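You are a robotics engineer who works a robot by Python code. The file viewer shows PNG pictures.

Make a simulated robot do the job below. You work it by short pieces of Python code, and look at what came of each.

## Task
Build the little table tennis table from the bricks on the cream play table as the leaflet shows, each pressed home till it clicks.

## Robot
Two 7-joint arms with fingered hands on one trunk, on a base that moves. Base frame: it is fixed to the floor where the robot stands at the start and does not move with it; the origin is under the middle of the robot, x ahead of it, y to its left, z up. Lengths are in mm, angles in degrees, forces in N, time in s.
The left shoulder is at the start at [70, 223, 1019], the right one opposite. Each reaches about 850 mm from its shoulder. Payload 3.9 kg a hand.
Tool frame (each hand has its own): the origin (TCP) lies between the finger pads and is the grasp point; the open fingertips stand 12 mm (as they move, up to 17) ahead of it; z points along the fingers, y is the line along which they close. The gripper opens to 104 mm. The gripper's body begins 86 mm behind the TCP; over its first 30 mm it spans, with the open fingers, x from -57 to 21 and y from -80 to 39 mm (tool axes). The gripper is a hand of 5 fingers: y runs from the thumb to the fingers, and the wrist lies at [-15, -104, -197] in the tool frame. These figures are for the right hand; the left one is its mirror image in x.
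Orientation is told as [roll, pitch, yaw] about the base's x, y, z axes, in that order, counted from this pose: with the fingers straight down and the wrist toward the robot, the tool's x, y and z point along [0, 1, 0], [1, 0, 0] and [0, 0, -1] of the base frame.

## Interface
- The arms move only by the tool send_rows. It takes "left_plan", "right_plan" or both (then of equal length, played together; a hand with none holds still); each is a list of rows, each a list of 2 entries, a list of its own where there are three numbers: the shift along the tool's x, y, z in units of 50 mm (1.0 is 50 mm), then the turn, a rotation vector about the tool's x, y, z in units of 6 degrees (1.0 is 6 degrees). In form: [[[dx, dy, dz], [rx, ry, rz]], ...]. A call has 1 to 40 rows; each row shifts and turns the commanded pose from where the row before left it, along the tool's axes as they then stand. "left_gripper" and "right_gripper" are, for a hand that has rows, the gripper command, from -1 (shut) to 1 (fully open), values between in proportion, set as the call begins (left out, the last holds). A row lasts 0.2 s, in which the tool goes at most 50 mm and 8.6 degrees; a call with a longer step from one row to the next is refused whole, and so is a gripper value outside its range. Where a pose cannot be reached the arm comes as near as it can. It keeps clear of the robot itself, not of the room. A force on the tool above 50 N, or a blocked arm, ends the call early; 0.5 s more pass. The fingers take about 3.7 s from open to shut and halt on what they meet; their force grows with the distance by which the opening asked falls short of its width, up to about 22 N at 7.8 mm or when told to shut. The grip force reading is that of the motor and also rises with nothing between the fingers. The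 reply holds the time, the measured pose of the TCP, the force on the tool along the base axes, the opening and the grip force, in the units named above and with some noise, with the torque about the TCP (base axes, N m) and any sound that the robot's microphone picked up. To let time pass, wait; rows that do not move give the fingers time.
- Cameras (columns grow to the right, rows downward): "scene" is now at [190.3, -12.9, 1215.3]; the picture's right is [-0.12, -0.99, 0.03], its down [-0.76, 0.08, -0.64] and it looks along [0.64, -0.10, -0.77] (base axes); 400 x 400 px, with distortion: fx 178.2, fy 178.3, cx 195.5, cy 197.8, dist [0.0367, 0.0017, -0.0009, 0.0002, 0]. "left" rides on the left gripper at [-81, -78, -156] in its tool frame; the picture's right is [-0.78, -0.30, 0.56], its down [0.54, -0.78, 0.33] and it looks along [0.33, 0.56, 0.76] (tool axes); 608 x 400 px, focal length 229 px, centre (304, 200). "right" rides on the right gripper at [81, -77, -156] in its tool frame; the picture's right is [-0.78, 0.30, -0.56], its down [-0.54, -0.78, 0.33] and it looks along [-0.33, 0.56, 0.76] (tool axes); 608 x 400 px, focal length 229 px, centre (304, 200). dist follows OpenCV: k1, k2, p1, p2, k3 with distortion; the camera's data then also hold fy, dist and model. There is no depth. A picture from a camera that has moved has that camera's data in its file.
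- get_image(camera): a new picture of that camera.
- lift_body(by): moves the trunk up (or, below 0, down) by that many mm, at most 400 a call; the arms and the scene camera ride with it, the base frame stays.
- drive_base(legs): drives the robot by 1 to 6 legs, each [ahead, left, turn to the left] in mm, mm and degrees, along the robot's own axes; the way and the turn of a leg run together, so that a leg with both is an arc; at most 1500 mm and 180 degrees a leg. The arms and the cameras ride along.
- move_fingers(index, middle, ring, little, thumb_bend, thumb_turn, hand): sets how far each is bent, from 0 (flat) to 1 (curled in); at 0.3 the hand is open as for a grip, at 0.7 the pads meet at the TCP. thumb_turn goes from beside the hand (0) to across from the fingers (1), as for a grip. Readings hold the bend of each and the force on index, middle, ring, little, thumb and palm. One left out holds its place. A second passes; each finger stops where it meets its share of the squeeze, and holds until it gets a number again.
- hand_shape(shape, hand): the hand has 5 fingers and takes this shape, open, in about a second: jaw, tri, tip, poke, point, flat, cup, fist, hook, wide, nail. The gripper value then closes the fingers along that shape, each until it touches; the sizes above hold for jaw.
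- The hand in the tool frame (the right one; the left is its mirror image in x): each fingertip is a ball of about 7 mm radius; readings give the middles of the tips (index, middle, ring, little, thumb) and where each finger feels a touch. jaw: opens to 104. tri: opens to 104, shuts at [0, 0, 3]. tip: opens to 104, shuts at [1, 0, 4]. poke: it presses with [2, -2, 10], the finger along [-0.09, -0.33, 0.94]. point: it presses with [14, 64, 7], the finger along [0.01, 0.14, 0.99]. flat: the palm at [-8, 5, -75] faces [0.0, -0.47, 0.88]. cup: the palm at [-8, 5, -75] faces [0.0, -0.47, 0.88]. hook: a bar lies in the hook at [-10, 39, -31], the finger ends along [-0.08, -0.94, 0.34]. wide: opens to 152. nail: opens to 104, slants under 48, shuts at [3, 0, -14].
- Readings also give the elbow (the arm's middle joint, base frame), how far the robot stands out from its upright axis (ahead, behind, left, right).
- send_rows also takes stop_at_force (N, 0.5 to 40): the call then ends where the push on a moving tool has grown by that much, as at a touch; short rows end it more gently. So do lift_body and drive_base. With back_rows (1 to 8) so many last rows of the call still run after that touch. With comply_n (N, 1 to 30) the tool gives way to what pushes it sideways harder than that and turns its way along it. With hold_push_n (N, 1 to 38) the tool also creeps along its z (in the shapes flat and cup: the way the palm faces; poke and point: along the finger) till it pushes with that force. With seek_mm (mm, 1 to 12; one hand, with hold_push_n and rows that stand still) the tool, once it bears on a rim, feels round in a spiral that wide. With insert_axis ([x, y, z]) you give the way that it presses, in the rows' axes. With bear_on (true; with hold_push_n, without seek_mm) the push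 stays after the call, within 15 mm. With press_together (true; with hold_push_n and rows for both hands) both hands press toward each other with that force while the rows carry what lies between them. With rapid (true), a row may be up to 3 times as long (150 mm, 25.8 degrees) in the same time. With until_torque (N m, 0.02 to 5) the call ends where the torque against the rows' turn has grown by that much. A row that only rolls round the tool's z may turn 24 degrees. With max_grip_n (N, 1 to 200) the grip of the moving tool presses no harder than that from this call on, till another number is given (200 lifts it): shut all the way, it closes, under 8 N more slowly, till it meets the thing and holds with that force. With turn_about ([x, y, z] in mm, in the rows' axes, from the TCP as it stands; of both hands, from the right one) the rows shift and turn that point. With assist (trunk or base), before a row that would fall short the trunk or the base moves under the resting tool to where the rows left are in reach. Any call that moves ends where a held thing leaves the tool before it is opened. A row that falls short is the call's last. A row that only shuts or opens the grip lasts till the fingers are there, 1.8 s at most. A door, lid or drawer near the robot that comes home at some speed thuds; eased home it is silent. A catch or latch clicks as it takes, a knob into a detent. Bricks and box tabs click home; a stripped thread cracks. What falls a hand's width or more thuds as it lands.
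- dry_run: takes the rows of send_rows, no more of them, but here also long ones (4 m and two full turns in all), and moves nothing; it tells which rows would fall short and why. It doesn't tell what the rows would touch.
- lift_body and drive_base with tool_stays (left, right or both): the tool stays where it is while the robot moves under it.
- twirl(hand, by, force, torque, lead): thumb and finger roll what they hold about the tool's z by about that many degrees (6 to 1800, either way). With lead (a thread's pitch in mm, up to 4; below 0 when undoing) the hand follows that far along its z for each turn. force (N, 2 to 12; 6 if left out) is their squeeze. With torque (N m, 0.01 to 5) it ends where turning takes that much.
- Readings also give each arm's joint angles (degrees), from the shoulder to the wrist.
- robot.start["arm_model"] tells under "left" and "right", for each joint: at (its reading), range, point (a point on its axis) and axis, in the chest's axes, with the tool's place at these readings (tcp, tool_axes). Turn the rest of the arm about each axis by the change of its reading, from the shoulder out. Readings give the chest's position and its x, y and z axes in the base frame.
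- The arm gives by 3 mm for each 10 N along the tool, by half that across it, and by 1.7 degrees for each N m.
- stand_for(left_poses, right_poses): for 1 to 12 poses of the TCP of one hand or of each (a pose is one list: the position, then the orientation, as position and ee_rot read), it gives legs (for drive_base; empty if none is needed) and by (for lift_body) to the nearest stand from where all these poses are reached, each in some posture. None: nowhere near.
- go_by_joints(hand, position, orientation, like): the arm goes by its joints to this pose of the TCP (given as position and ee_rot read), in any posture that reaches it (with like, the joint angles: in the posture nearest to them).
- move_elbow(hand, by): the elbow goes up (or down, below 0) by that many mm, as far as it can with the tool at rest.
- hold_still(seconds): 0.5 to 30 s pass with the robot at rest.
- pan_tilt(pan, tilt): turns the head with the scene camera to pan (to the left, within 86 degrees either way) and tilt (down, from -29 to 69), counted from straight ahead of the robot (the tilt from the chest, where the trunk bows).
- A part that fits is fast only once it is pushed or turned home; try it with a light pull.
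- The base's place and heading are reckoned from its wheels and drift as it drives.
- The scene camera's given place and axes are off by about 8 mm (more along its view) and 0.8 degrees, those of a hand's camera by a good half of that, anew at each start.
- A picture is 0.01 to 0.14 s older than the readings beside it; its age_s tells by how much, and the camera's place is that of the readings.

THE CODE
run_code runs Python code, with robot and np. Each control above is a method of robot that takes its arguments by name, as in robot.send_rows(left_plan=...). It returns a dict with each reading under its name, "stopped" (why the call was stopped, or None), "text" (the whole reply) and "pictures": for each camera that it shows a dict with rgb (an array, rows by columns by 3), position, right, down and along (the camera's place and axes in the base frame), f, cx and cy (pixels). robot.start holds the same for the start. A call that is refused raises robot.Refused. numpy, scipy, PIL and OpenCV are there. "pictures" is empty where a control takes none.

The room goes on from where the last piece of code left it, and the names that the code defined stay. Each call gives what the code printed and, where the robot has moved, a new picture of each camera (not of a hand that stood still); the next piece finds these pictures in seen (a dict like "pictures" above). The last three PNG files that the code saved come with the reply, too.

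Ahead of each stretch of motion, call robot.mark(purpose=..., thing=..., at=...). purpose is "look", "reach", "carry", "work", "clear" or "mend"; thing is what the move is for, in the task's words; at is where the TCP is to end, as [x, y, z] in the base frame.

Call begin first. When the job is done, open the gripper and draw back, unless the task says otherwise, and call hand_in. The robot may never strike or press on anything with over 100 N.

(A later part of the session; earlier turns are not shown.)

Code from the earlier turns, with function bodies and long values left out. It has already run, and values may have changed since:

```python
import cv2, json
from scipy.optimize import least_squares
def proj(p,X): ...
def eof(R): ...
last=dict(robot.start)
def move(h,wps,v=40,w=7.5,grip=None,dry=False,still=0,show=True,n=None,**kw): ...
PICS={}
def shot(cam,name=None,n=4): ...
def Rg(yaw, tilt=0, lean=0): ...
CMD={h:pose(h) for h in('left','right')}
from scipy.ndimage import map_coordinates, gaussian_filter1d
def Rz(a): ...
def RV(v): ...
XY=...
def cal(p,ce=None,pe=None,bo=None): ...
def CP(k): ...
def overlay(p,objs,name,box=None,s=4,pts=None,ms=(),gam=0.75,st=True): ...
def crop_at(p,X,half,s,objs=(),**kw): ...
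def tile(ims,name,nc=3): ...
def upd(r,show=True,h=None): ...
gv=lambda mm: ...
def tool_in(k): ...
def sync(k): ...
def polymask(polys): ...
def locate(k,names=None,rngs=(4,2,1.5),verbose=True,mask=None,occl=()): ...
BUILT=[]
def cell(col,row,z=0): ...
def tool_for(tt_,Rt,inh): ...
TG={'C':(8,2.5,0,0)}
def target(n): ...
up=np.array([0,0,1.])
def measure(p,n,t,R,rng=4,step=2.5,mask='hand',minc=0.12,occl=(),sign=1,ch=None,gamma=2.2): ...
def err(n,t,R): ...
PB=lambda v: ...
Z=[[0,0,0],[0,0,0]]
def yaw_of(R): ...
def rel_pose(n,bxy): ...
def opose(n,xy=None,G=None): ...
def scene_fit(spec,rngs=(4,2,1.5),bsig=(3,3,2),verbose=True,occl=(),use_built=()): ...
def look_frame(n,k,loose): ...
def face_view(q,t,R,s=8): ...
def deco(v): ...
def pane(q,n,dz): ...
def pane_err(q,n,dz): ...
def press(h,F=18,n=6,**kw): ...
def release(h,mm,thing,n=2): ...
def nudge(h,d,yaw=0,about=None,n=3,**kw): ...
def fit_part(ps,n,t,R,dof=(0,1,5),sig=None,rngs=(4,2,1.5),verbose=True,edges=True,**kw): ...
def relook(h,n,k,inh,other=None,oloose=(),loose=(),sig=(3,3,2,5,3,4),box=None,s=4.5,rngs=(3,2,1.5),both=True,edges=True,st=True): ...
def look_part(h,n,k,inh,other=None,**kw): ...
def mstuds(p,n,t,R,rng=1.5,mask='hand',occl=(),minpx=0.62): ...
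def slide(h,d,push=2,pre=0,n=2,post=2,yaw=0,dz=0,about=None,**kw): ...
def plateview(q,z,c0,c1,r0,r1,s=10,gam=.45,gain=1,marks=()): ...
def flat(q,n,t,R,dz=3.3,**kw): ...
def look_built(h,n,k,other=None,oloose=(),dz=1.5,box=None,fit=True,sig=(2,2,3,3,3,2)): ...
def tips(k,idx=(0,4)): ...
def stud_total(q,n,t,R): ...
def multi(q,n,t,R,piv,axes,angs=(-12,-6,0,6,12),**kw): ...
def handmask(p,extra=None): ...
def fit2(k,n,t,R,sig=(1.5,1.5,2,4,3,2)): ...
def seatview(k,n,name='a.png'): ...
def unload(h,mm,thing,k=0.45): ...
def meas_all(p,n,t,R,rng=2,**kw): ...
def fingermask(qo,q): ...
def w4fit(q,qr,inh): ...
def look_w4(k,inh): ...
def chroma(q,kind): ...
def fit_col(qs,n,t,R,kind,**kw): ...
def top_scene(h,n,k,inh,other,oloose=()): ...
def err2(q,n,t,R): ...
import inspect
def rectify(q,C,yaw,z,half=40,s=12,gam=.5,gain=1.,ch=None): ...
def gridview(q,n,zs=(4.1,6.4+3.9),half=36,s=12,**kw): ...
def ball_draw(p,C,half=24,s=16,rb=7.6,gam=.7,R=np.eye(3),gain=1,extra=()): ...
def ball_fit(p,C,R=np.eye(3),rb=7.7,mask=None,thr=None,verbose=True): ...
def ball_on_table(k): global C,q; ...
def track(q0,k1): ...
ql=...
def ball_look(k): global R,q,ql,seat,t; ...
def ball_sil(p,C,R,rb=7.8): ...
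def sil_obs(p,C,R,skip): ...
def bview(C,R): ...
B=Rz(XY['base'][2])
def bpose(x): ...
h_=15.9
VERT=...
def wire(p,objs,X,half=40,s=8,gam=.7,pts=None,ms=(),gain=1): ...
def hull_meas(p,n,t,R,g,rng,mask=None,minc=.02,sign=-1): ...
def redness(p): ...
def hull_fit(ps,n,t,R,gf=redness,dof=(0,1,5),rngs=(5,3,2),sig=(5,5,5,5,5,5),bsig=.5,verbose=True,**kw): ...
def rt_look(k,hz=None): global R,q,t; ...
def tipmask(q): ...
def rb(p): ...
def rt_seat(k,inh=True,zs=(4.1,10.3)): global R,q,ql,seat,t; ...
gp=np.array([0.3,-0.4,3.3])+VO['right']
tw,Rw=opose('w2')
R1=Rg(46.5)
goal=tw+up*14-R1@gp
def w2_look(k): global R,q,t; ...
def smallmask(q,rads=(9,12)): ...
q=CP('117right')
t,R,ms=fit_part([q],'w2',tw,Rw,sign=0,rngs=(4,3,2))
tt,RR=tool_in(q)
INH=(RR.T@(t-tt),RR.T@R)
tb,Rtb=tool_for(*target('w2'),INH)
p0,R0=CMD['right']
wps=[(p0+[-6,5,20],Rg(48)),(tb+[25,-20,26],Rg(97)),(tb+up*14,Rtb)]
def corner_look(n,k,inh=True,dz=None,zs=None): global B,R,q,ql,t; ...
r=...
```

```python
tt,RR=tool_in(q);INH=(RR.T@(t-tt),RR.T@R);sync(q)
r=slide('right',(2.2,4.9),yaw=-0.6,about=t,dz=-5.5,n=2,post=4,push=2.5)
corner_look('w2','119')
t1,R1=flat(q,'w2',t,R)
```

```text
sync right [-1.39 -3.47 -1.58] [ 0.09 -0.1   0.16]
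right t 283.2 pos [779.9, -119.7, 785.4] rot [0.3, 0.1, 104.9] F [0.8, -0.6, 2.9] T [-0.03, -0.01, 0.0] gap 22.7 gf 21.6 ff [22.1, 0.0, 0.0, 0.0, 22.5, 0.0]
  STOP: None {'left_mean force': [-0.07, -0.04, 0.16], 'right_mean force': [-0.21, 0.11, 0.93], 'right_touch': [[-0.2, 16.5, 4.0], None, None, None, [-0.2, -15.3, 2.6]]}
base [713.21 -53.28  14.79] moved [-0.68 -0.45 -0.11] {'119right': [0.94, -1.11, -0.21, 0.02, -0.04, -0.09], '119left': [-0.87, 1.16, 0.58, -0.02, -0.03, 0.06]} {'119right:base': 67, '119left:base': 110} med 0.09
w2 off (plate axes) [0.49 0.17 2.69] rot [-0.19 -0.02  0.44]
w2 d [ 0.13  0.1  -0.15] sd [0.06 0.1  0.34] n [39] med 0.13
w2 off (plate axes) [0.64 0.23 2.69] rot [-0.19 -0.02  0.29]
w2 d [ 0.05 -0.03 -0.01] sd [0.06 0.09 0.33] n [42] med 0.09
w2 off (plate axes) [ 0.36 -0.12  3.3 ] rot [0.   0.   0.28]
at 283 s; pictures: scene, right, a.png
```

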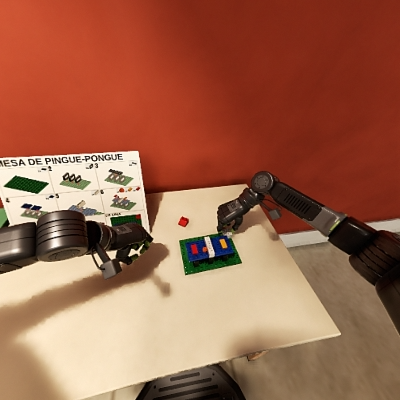

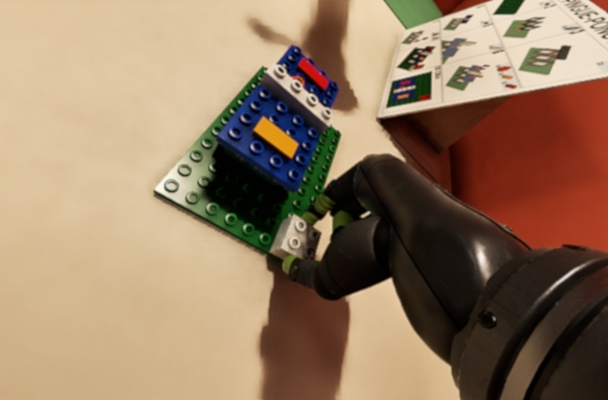

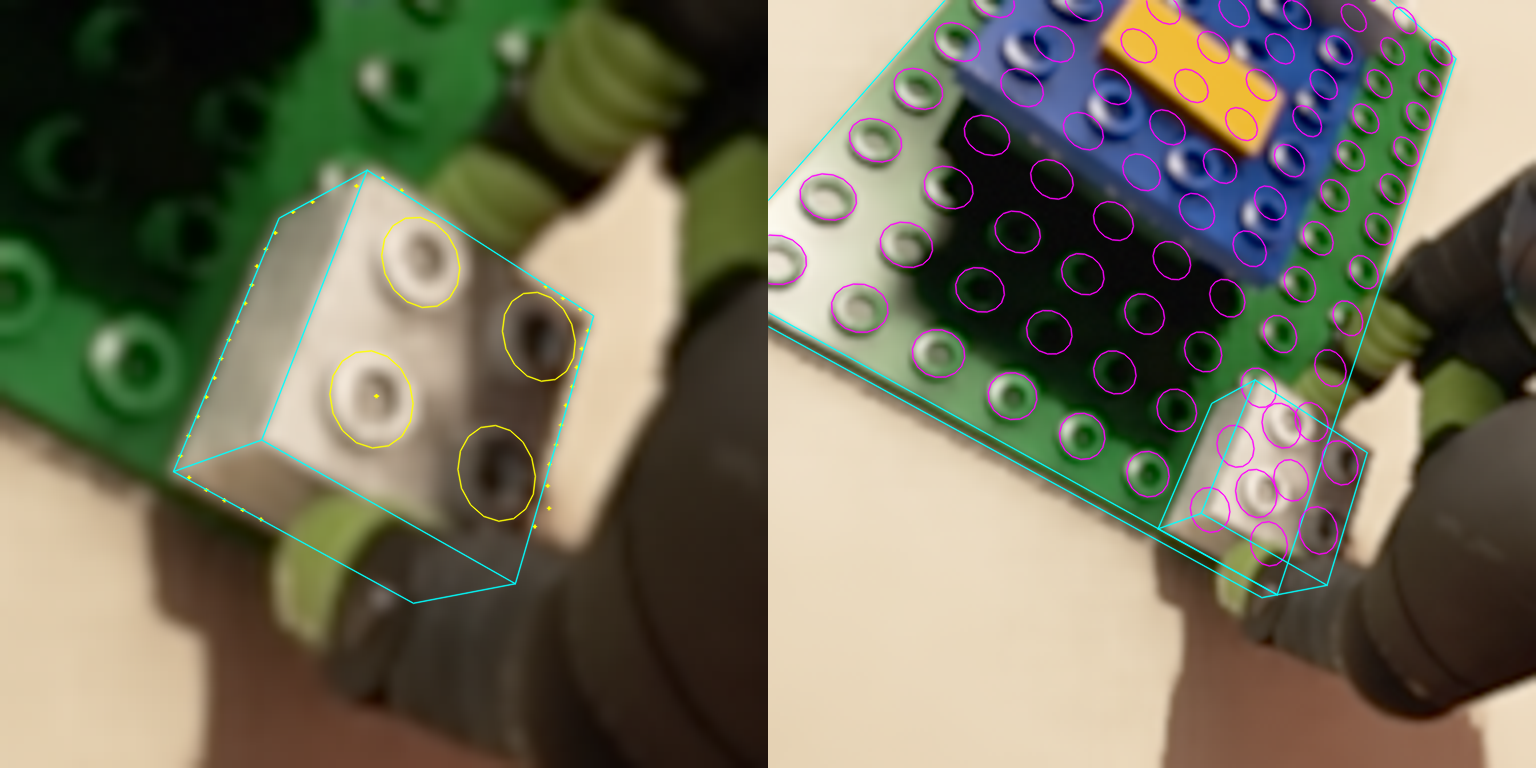

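```python
sync(q)
robot.mark(purpose='work',thing='white 2x2 brick',at=(CMD['right'][0]-up*3).tolist())
r=slide('right',(-0.4,0),n=1,post=6,push=17)
corner_look('w2','120')
```

```text
sync right [ 0.03 -0.85  0.5 ] [-0.04 -0.14  0.21]
right t 284.8 pos [780.8, -119.2, 783.0] rot [0.1, 0.0, 104.9] F [-0.9, -2.3, 16.1] T [-0.03, 0.0, -0.02] gap 23.4 gf 22.2 ff [23.5, 0.0, 0.1, 0.0, 24.5, 0.0]
  STOP: None {'left_mean force': [0.11, -0.01, -0.12], 'right_mean force': [-1.38, -1.5, 12.73], 'right_touch': [[-0.2, 15.4, 3.7], None, None, None, [-0.8, -15.7, 2.1]], 'heard': 'click'}
base [713.04 -53.45  14.72] moved [-0.17 -0.17 -0.07] {'120right': [0.54, -0.49, -0.28, -0.01, -0.03, -0.01], '120left': [-0.52, 0.51, -0.31, 0.03, -0.02, -0.01]} {'120right:base': 57, '120left:base': 110} med 0.08
w2 off (plate axes) [ 0.78  1.68 -1.62] rot [-0.4  -0.14  0.27]
w2 d [ 0.14  0.44 -0.57] sd [0.07 0.09 0.37] n [41] med 0.19
w2 off (plate axes) [ 1.03  2.07 -1.62] rot [-0.4  -0.14 -0.29]
at 285 s; pictures: scene, right, a.png
```

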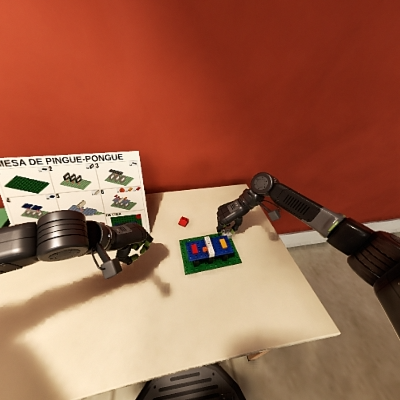

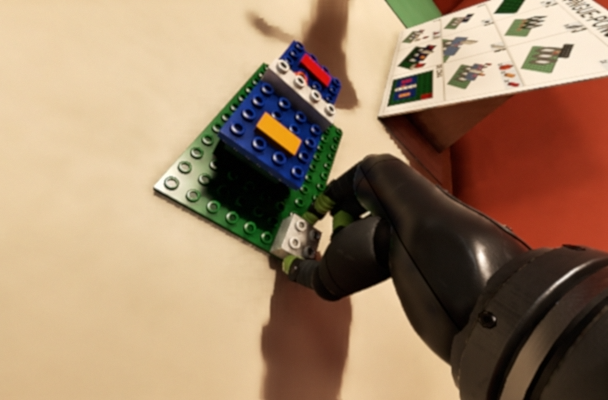

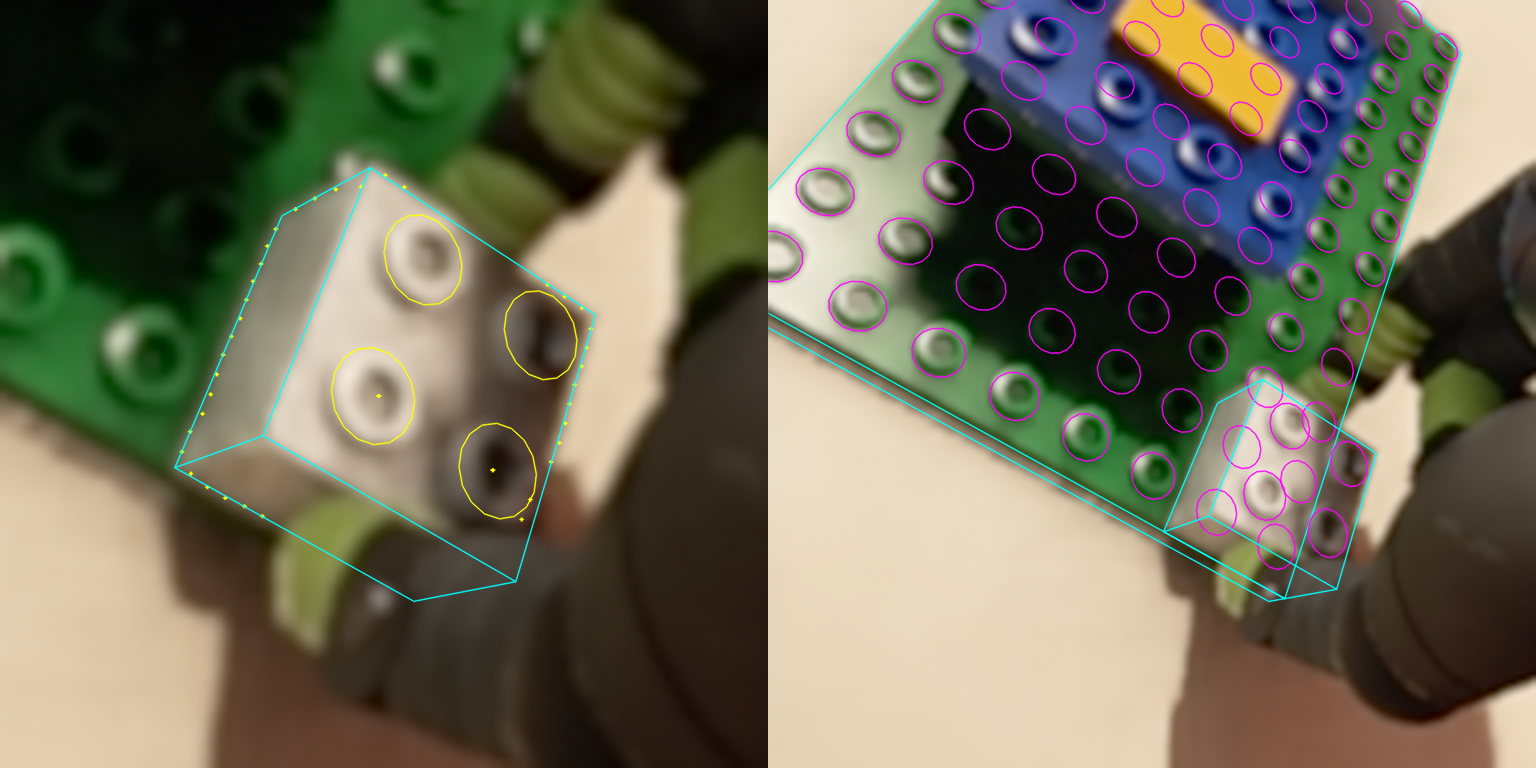

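```python
BUILT.append('w2');sync(q)
unload('right',46,'white 2x2 brick',k=0.42)
p0,R0=CMD['right'];ts_,Rs_=opose('sl');R1=Rg(64.2);gs=np.array([2.5,0,11.5])
goal=ts_+Rs_@gs-R1@gp
robot.mark(purpose='reach',thing='red slope brick',at=goal.tolist())
wps=[(p0+up*30+PB([4,0,0]),R0),(goal+[-3,-25,36],Rg(69)),(goal+up*22,R1)]
r=move('right',wps,dry=True)
def sl_look(k):
    global q,t,R
    shot('right',k,16);q=CP(k);q['mask']=smallmask(q)
    t,R,ms=hull_fit([q],'sl',ts_,Rs_);tt,RR=tool_in(q);print(t,yaw_of(R),Rz(64).T@(t+R@gs-tt-RR@gp),eof(RR),last['right_fingertips'])
    tile([wire(q,[('sl',t,R)],t+10*up,48,8,gam=.8,ms=ms,pts=list(tips(q))),crop_at(q,t+10*up,48,8,gam=.8)],'a.png')
if 'every row is in reach' in r['text'] and last['right_finger_gap']>36:
    r=move('right',wps,v=38);sl_look('121right')
```

```text
sync right [-1.28 -0.12 -1.41] [-0.02 -0.15 -0.04]
right t 286.0 pos [780.0, -120.7, 779.2] rot [0.4, 0.2, 104.8] F [-0.2, -0.5, -0.6] T [0.03, 0.01, 0.0] gap 47.5 gf 0.2 ff [0.8, 0.1, 0.1, 0.1, 0.0, 0.0]
  STOP: None {'left_mean force': [0.11, -0.21, 0.09], 'right_mean force': [-0.61, -0.19, 4.27], 'right_touch': [[-5.1, 36.7, 8.8], None, None, None, None]}
every row is in reach
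right fingertips at the last pose, as now bent (base frame): [[850.0, 73.0, 793.0], [842.0, 34.0, 845.0], [855.0, 25.0, 854.0], [865.0, 19.0, 861.0], [822.0, 14.0, 793.0]]
right t 288.3 pos [833.9, 45.2, 795.5] rot [-0.1, 0.6, 64.1] F [0.2, -0.5, -0.5] T [0.03, 0.01, -0.02] gap 46.2 gf 0.0 ff [0.0, 0.0, 0.1, 0.1, 0.0, 0.1]
sl d [ 1.29  2.2   0.15 -1.31] n [57] med 0.19
[836.14  47.25 760.08] -25.666648804132095 [ -0.    -3.7  -20.06] [-0.02  0.72 64.28] [[-0.2, 30.0, 4.5], [-9.2, -3.6, -47.1], [-25.0, -6.7, -54.8], [-35.5, -8.0, -61.3], [0.0, -31.0, 3.1]]
at 288 s; pictures: scene, right, a.png
```

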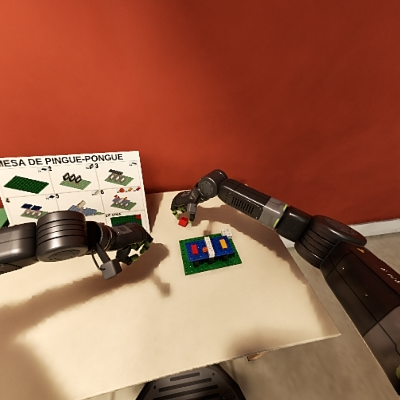

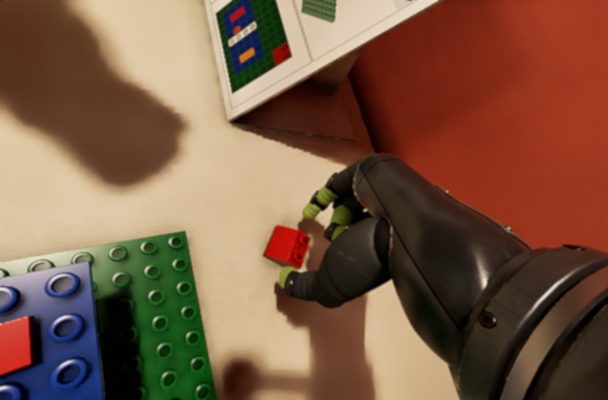

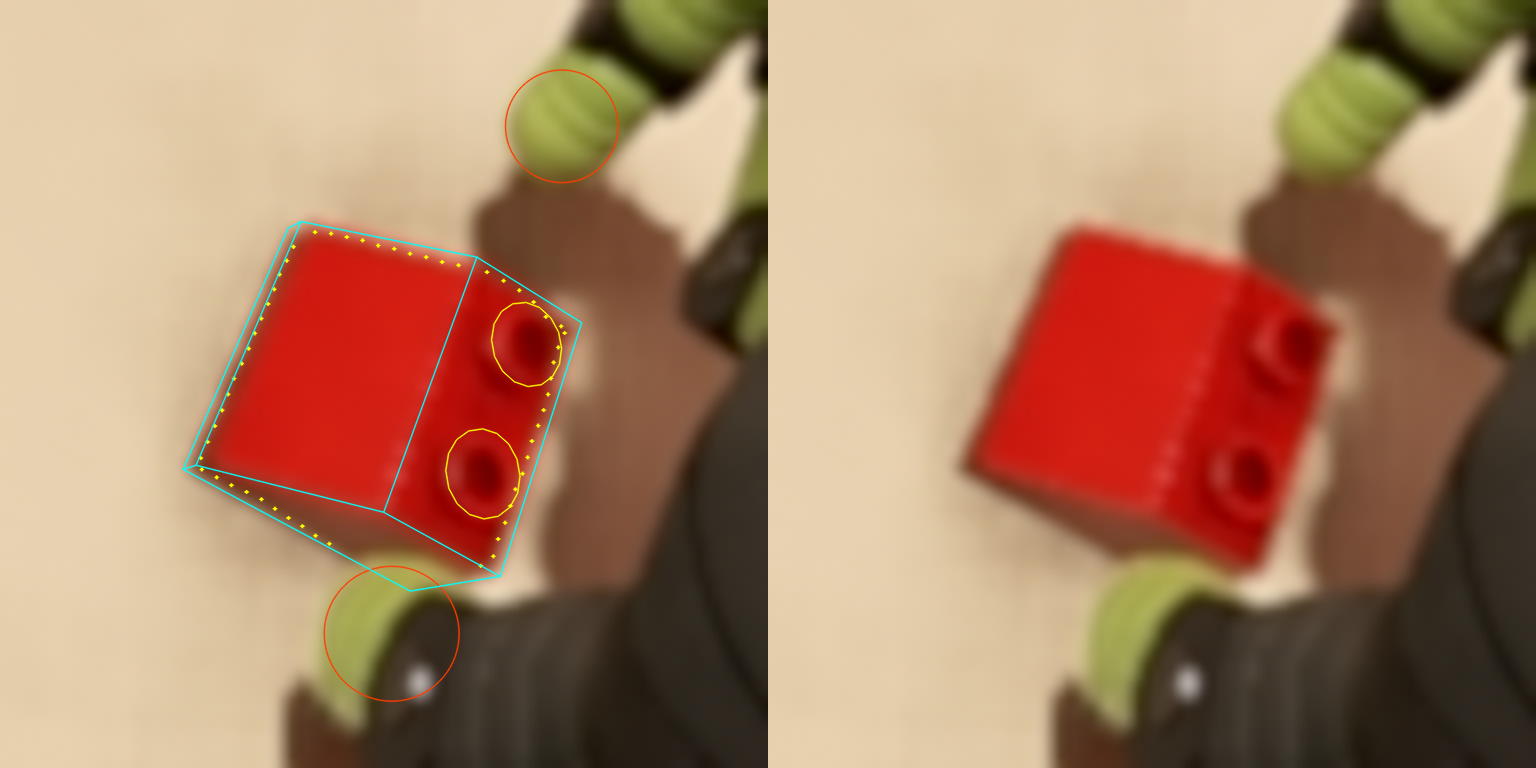

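```python
PICS['121right']['mask']=handmask(PICS['121right']);q=locate('121right',['base'],rngs=(6,3,2));q['mask']=smallmask(q)
t,R,ms=hull_fit([q],'sl',ts_,Rs_);tt,RR=tool_in(q);print(t,Rz(64).T@(t+R@gs-tt-RR@gp))
sync(q);R1=Rg(64.3);goal=t+R@gs-R1@gp
r=move('right',[(goal,R1)],n=3,grip=gv(40));sl_look('122right')
PICS['122right']['mask']=handmask(PICS['122right']);q=locate('122right',['base'],rngs=(6,3,2));q['mask']=smallmask(q)
t,R,ms=hull_fit([q],'sl',ts_,Rs_);tt,RR=tool_in(q);print(t,Rz(64).T@(t+R@gs-tt-RR@gp))
```

```text
121right pe [-0.81 -1.31 -0.34 -0.03  0.04 -0.13] {'base': 73} med 0.12
sl d [ 0.17  0.49  0.05 -1.35] n [57] med 0.16
[835.02  45.55 760.08] [ -0.19  -3.49 -19.63]
sync right [-2.87  2.23 -2.35] [-0.69  0.34 -0.05]
right t 289.5 pos [839.6, 42.8, 775.5] rot [0.1, -0.4, 64.2] F [0.6, -0.7, -0.9] T [-0.01, 0.01, 0.0] gap 39.8 gf 0.1 ff [0.1, 0.0, 0.0, 0.1, 0.0, 0.1]
sl d [ 1.86  0.42  0.1  -0.07] n [57] med 0.22
[836.71  45.47 760.08] -25.709805669946398 [ 0.4   0.15 -0.86] [ 0.03 -0.34 64.31] [[-0.3, 26.8, 3.2], [-9.2, -3.6, -47.1], [-25.0, -6.7, -54.8], [-37.2, -7.8, -61.7], [0.3, -27.6, 2.4]]
122right pe [-0.01 -0.45 -0.75  0.02  0.01 -0.07] {'base': 67} med 0.09
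sl d [ 1.35 -0.3  -0.15 -0.17] n [54] med 0.18
[836.2   44.75 760.08] [-0.02  0.53 -0.11]
at 289 s; pictures: scene, right, a.png
```

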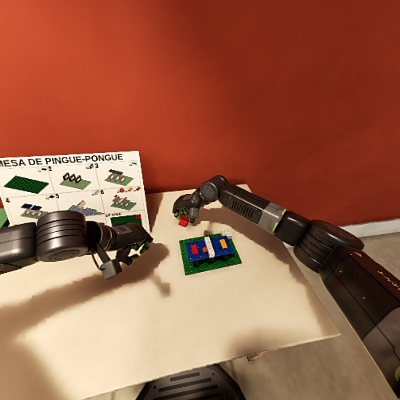

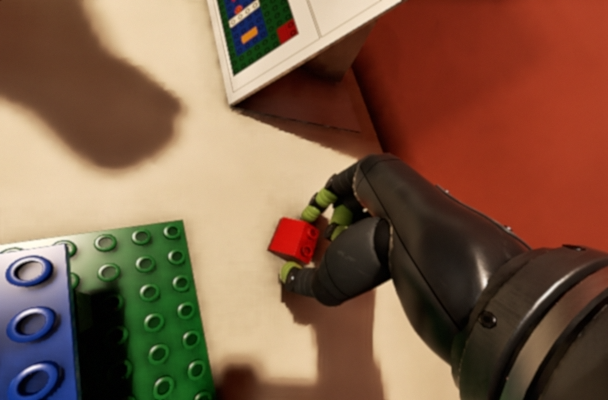

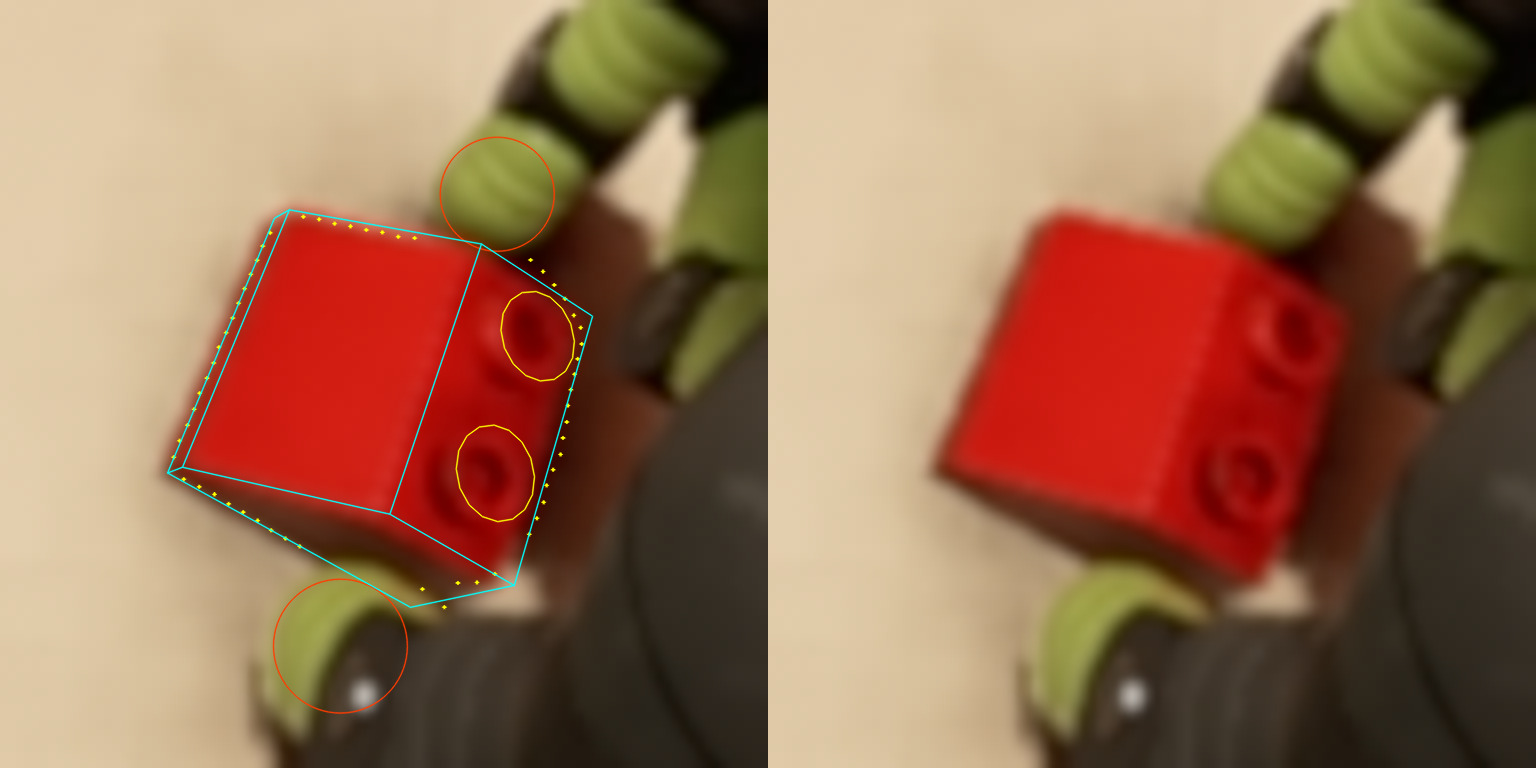

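```python
sync(q);p0,R0=CMD['right']
r=move('right',[(p0+Rz(64)@[0,1.2,0],R0)],n=1,still=3,grip=-1)
if last['right_gripper_force']<15:upd(robot.send_rows(right_plan=[Z,Z]),h='right')
def sl_fit(q,t,R,dof=(0,1,5),show=True):
    "edges by the red share of the light (least bloom) and the two stud holes"
    im=(np.clip(q['rgb'],0,255)/255)**1.6;g=np.clip(im[...,0]-im[...,1]*1.3,-.02,None)*3
    dof=list(dof);x=np.zeros(len(dof)+1);mid=np.array([2.5,0,11.5]);t=np.array(t)
    def P_(x):
        f=np.zeros(6);f[dof]=x[:-1];R2=RV(f[3:])@R;return t+R@mid+f[:3]-R2@mid,R2
    top=np.array([[-h_,-h_,3.4],[-h_,h_,3.4],[0,h_,19.2],[h_,h_,19.2],[h_,-h_,19.2],[0,-h_,19.2]]);mask=smallmask(q)
    for rg in(3,2,1.5):
        t2,R2=P_(x);uv=proj(q,t2+top@R2.T);cen=uv.mean(0);out=[]
        for i in range(6):
            j=(i+1)%6;Lp=np.linalg.norm(uv[j]-uv[i]);d=(uv[j]-uv[i])/Lp;n_=np.array([d[1],-d[0]]);n_*=np.sign(n_@(uv[i]-cen))
            for s in np.linspace(3/Lp,1-3/Lp,int((Lp-6)/2)+1):
                l=top[i]+(top[j]-top[i])*s;u=proj(q,t2+R2@l)[0]
                if mask[int(u[1]+.5),int(u[0]+.5)] and i>3:continue
                ts=np.arange(-rg-1.5,rg+1.51,.25);pr=map_coordinates(g,[u[1]+ts*n_[1],u[0]+ts*n_[0]],order=1);gr=-gaussian_filter1d(pr,2.5,order=1)*4;k=6+gr[6:-6].argmax()
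                if gr[k]<.02 or gr[k]<gr[k-1] or gr[k]<gr[k+1]:continue
                w=np.clip(gr[k-5:k+6]-.4*gr[k],0,None);out.append(np.r_[l,u+n_*(w*ts[k-5:k+6]).sum()/w.sum(),n_])
        m=np.array(out)
        def res(x):
            t2,R2=P_(x);e=(((proj(q,t2+m[:,:3]@R2.T)-m[:,3:5])*m[:,5:]).sum(1)+x[-1])/.3;return np.r_[np.sign(e)*np.sqrt(2*np.log1p(e*e/2)),x[:-1]/5,x[-1]/.5]
        o=least_squares(res,x);x=o.x
    print('sl d',x,len(m),'med',(np.median(np.abs(o.fun))*.3).round(2));return (*P_(x),[m])
shot('right','123right',20);PICS['123right']['mask']=handmask(PICS['123right']);q=locate('123right',['base'],rngs=(6,3,2))
t,R,ms=sl_fit(q,ts_,Rs_);tt,RR=tool_in(q);INH=(RR.T@(t-tt),RR.T@R);print(t,yaw_of(R),INH,last['right_fingertips'])
tile([wire(q,[('sl',t,R)],t+10*up,40,10,gam=.8,ms=ms,pts=list(tips(q))),crop_at(q,t+10*up,40,10,gam=.8)],'a.png')
```

```text
sync right [ 1.66 -1.02  0.1 ] [ 0.35 -0.12 -0.06]
right t 290.7 pos [837.5, 41.9, 774.9] rot [0.1, -0.4, 64.2] F [-0.8, 0.1, 1.1] T [-0.02, -0.02, 0.01] gap 27.3 gf 22.3 ff [19.6, 0.1, 0.0, 0.1, 19.6, 0.1]
  STOP: None {'left_mean force': [0.03, 0.05, 0.02], 'right_mean force': [-0.25, 0.04, -0.26], 'right_touch': [[0.2, 16.6, 2.7], None, None, None, [-0.5, -16.3, 3.1]]}
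123right pe [-0.09 -0.95 -0.85 -0.    0.01 -0.09] {'base': 67} med 0.1
sl d [ 0.9   0.5  -0.6  -0.39] 58 med 0.26
[835.76  45.58 760.08] -26.417353547967995 (array([ 1.34,  2.52, 13.64]), array([[-1.  , -0.01,  0.  ],
       [-0.01,  1.  ,  0.  ],
       [-0.  ,  0.  , -1.  ]])) [[-0.1, 19.0, 3.3], [-8.5, -4.5, -51.2], [-25.1, -7.0, -58.7], [-35.8, -7.6, -65.2], [0.3, -21.6, 3.4]]
at 291 s; pictures: scene, right, a.png
```

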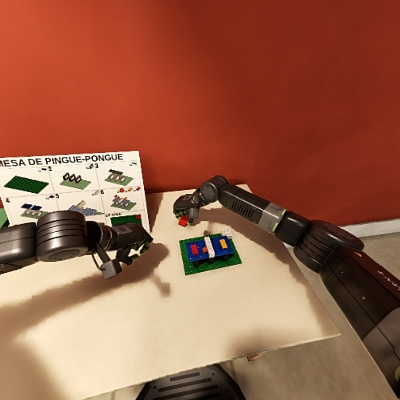

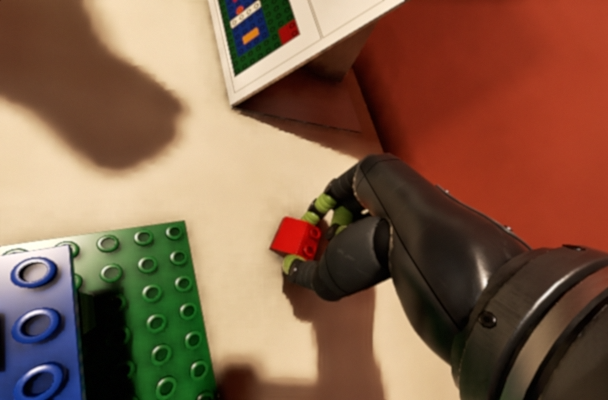

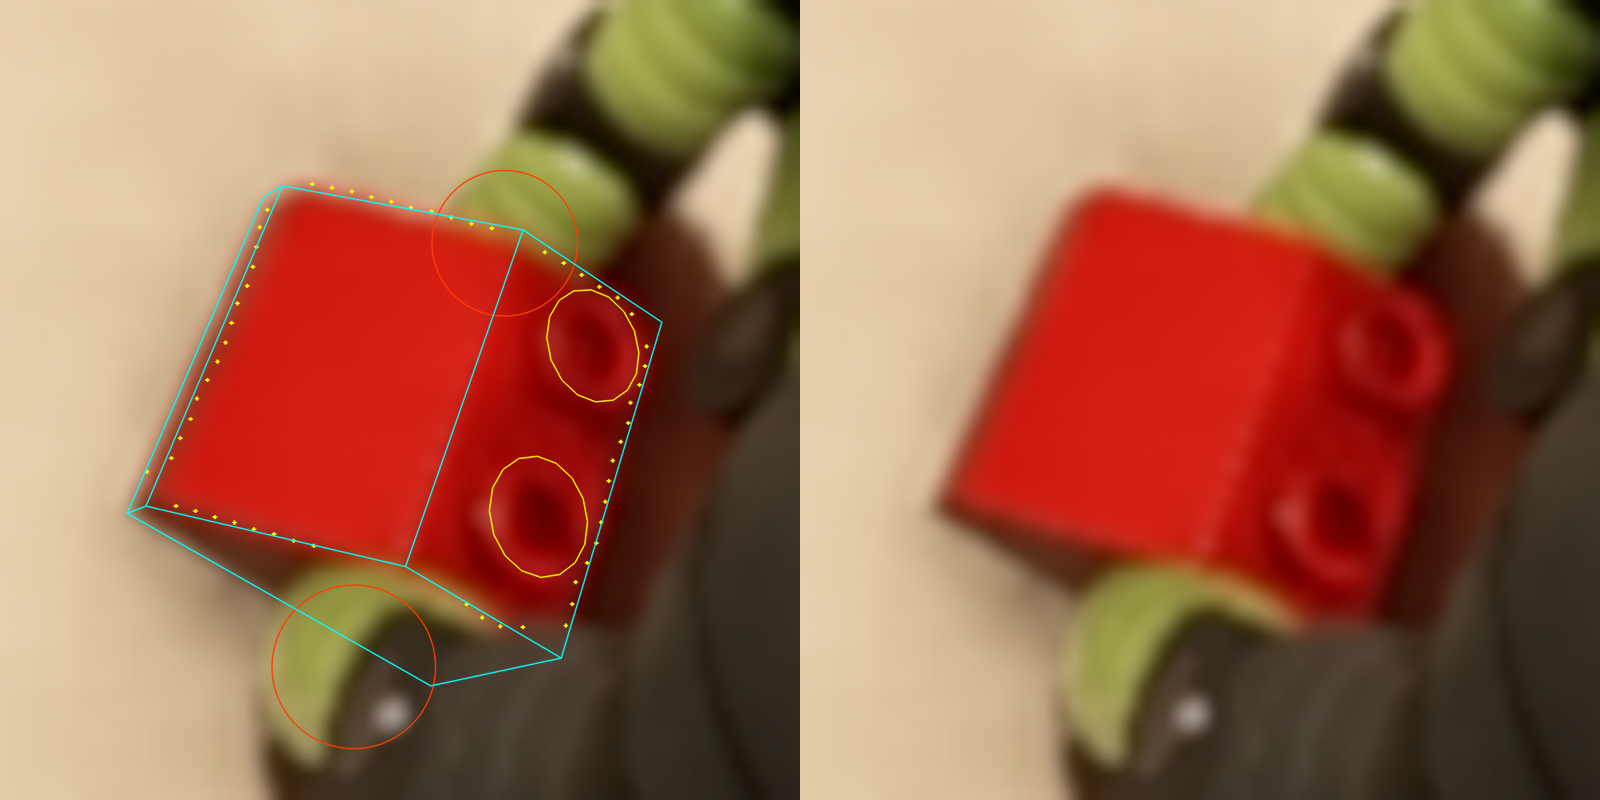

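```python
sync(q);tb,Rtb=tool_for(*target('sl'),INH);print(tb,eof(Rtb));p0,R0=CMD['right']
robot.mark(purpose='carry',thing='red slope brick',at=tb.tolist())
wps=[(p0+[0,-6,24],Rg(66)),(tb+[10,32,24],Rg(98)),(tb+up*14,Rtb)]
r=move('right',wps,dry=True,v=34)
def sl_seat(k,dz=None):
    global t,R
    corner_look('sl',k);t,R,ms=sl_fit(q,t,R);err('sl',t,R)
    if dz is not None:
        v=t+12*up-q['position'];err('sl',t+v*(target('sl')[0][2]+dz-t[2])/v[2],R)
    tile([wire(q,[('sl',t,R),('w2',*target('w2'))],t+2*up,40,11,gam=.7,ms=ms),crop_at(q,t+2*up,40,11,gam=.7)],'a.png')
if 'every row is in reach' in r['text']:
    r=move('right',wps,v=34);sl_seat('124')
```

```text
sync right [-0.07 -0.13 -0.48] [-0.02  0.14 -0.03]
[ 781.81 -120.76  799.3 ] [  0.17  -0.29 105.35]
every row is in reach
right fingertips at the last pose, as now bent (base frame): [[779.0, -104.0, 813.0], [792.0, -125.0, 867.0], [810.0, -123.0, 875.0], [820.0, -121.0, 881.0], [789.0, -143.0, 813.0]]
right t 293.0 pos [785.4, -121.6, 816.3] rot [0.2, -0.3, 105.5] F [-0.1, -0.1, -0.2] T [-0.03, -0.03, -0.01] gap 25.9 gf 21.7 ff [20.1, 0.1, 0.0, 0.0, 20.0, 0.0]
  STOP: None {'right_touch': [[-0.3, 16.1, 2.8], None, None, None, [-0.3, -16.6, 1.5]]}
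base [712.45 -52.91  14.84] moved [-0.59  0.54  0.11] {'124right': [0.33, -1.37, 0.17, -0.02, 0.03, -0.06], '124left': [-0.27, 1.31, -0.25, 0.02, 0.01, 0.1]} {'124right:base': 85, '124left:base': 110} med 0.09
sl off (plate axes) [ 2.14 -3.95 15.87] rot [-0.1   0.08  0.02]
sl d [-0.46 -0.27  0.44 -0.72] 55 med 0.22
sl off (plate axes) [ 1.63 -4.11 15.87] rot [-0.1   0.08  0.46]
at 293 s; pictures: scene, right, a.png
```

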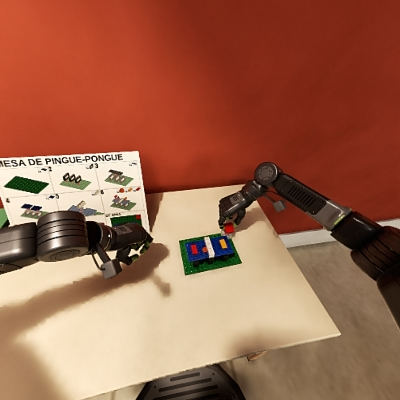

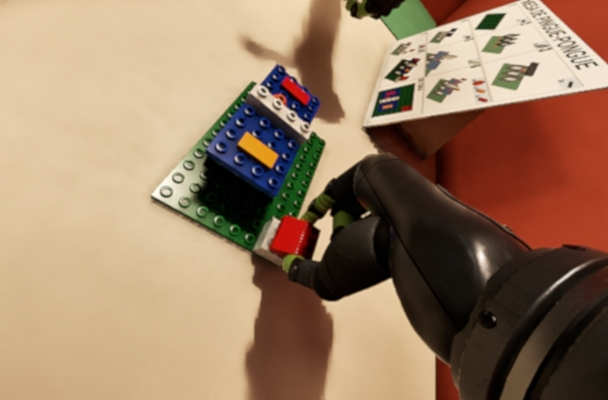

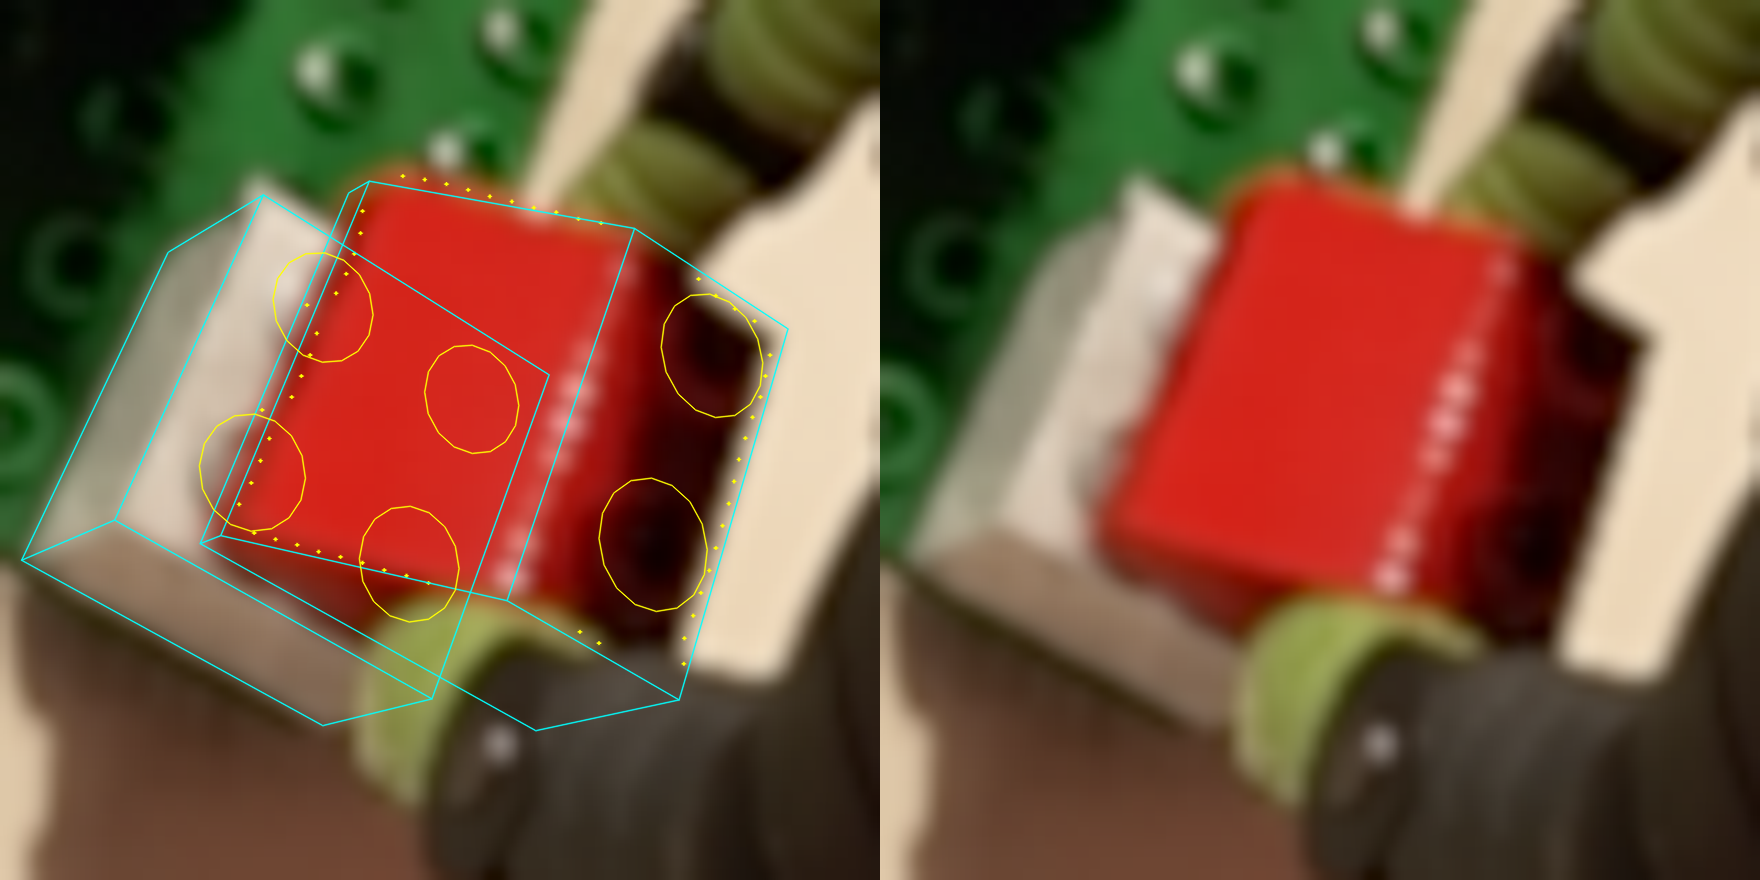

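```python
VERT['sl'][VERT['sl'][:,2]==3.4,2]=5.3
exec(inspect.getsource(sl_fit).replace('3.4]','5.3]'))
sync(q)
r=slide('right',(-2.1,4.0),yaw=-0.2,about=t,dz=-8.5,n=2,post=4,push=2.5)
sl_seat('125',3.3)
```

```text
sync right [ 2.64 -2.57  1.87] [-0.12  0.05  0.14]
right t 294.4 pos [782.6, -120.7, 803.9] rot [-0.1, -0.2, 105.4] F [0.5, -1.1, 3.8] T [0.03, 0.02, 0.02] gap 26.2 gf 22.2 ff [20.1, 0.0, 0.0, 0.0, 20.6, 0.0]
  STOP: None {'left_mean force': [0.07, 0.2, -0.23], 'right_mean force': [0.4, -0.18, 2.12], 'right_touch': [[0.2, 15.9, 3.0], None, None, None, [-0.3, -16.3, 2.2]]}
base [712.31 -52.66  14.84] moved [-0.14  0.25  0.  ] {'125right': [0.41, -1.45, -0.03, -0.01, 0.01, -0.06], '125left': [-0.39, 1.42, -0.27, 0.03, 0.02, 0.1]} {'125right:base': 72, '125left:base': 110} med 0.09
sl off (plate axes) [ 0.65 -0.74  4.17] rot [-0.13 -0.25  0.03]
sl d [-0.37 -0.4   0.19 -0.48] 50 med 0.16
sl off (plate axes) [ 0.19 -1.05  4.17] rot [-0.13 -0.25  0.22]
sl off (plate axes) [ 0.62 -0.6   3.3 ] rot [-0.13 -0.25  0.22]
at 294 s; pictures: scene, right, a.png
```

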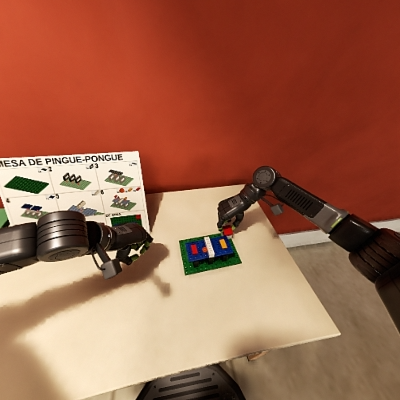

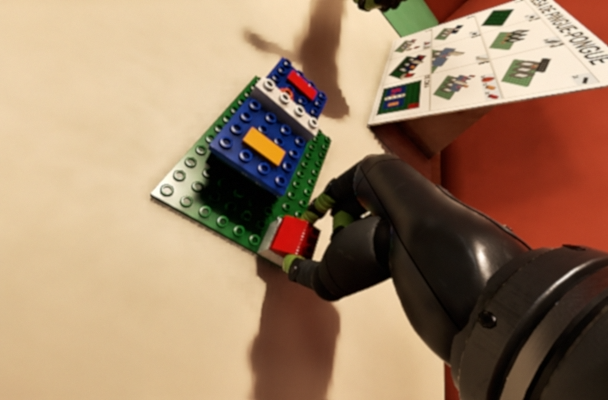

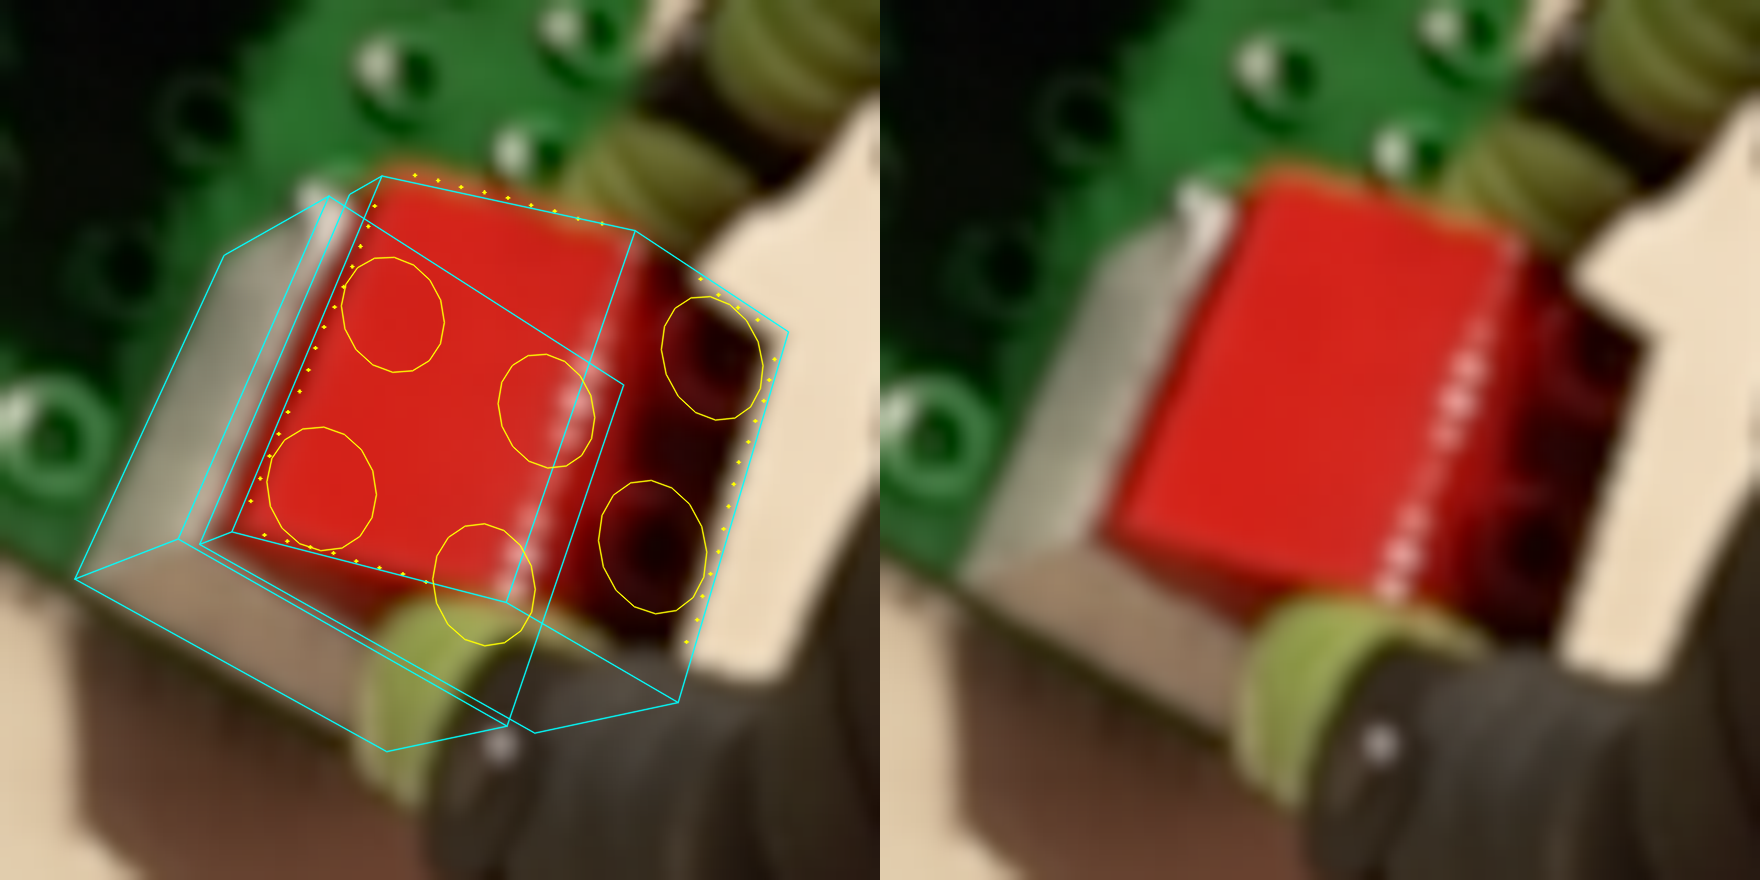

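```python
sync(q)
r=slide('right',(-0.8,0.7),n=2,post=3,push=3)
sl_seat('126',3.0)
```

```text
sync right [-0.61  0.35 -0.42] [-0.05  0.01  0.1 ]
right t 295.6 pos [782.4, -118.8, 803.5] rot [0.0, -0.1, 105.4] F [0.4, -0.5, 3.2] T [-0.04, 0.0, -0.04] gap 26.0 gf 21.9 ff [20.2, 0.0, 0.0, 0.0, 20.6, 0.0]
  STOP: None {'left_mean force': [-0.12, 0.18, -0.25], 'right_mean force': [0.79, -0.33, 2.28], 'right_touch': [[-0.3, 16.1, 3.1], None, None, None, [0.9, -15.4, 1.3]]}
base [711.61 -53.04  14.69] moved [-0.7  -0.39 -0.15] {'126right': [0.45, -1.04, -0.39, -0.01, -0.0, -0.08], '126left': [-0.37, 1.09, -0.32, 0.01, 0.02, 0.1]} {'126right:base': 75, '126left:base': 110} med 0.1
sl off (plate axes) [0.93 0.39 3.52] rot [-0.19 -0.16  0.2 ]
sl d [-0.32 -0.39  0.22 -0.51] 50 med 0.16
sl off (plate axes) [0.53 0.08 3.52] rot [-0.19 -0.16  0.42]
sl off (plate axes) [0.78 0.34 3.  ] rot [-0.19 -0.16  0.42]
at 296 s; pictures: scene, a.png
```

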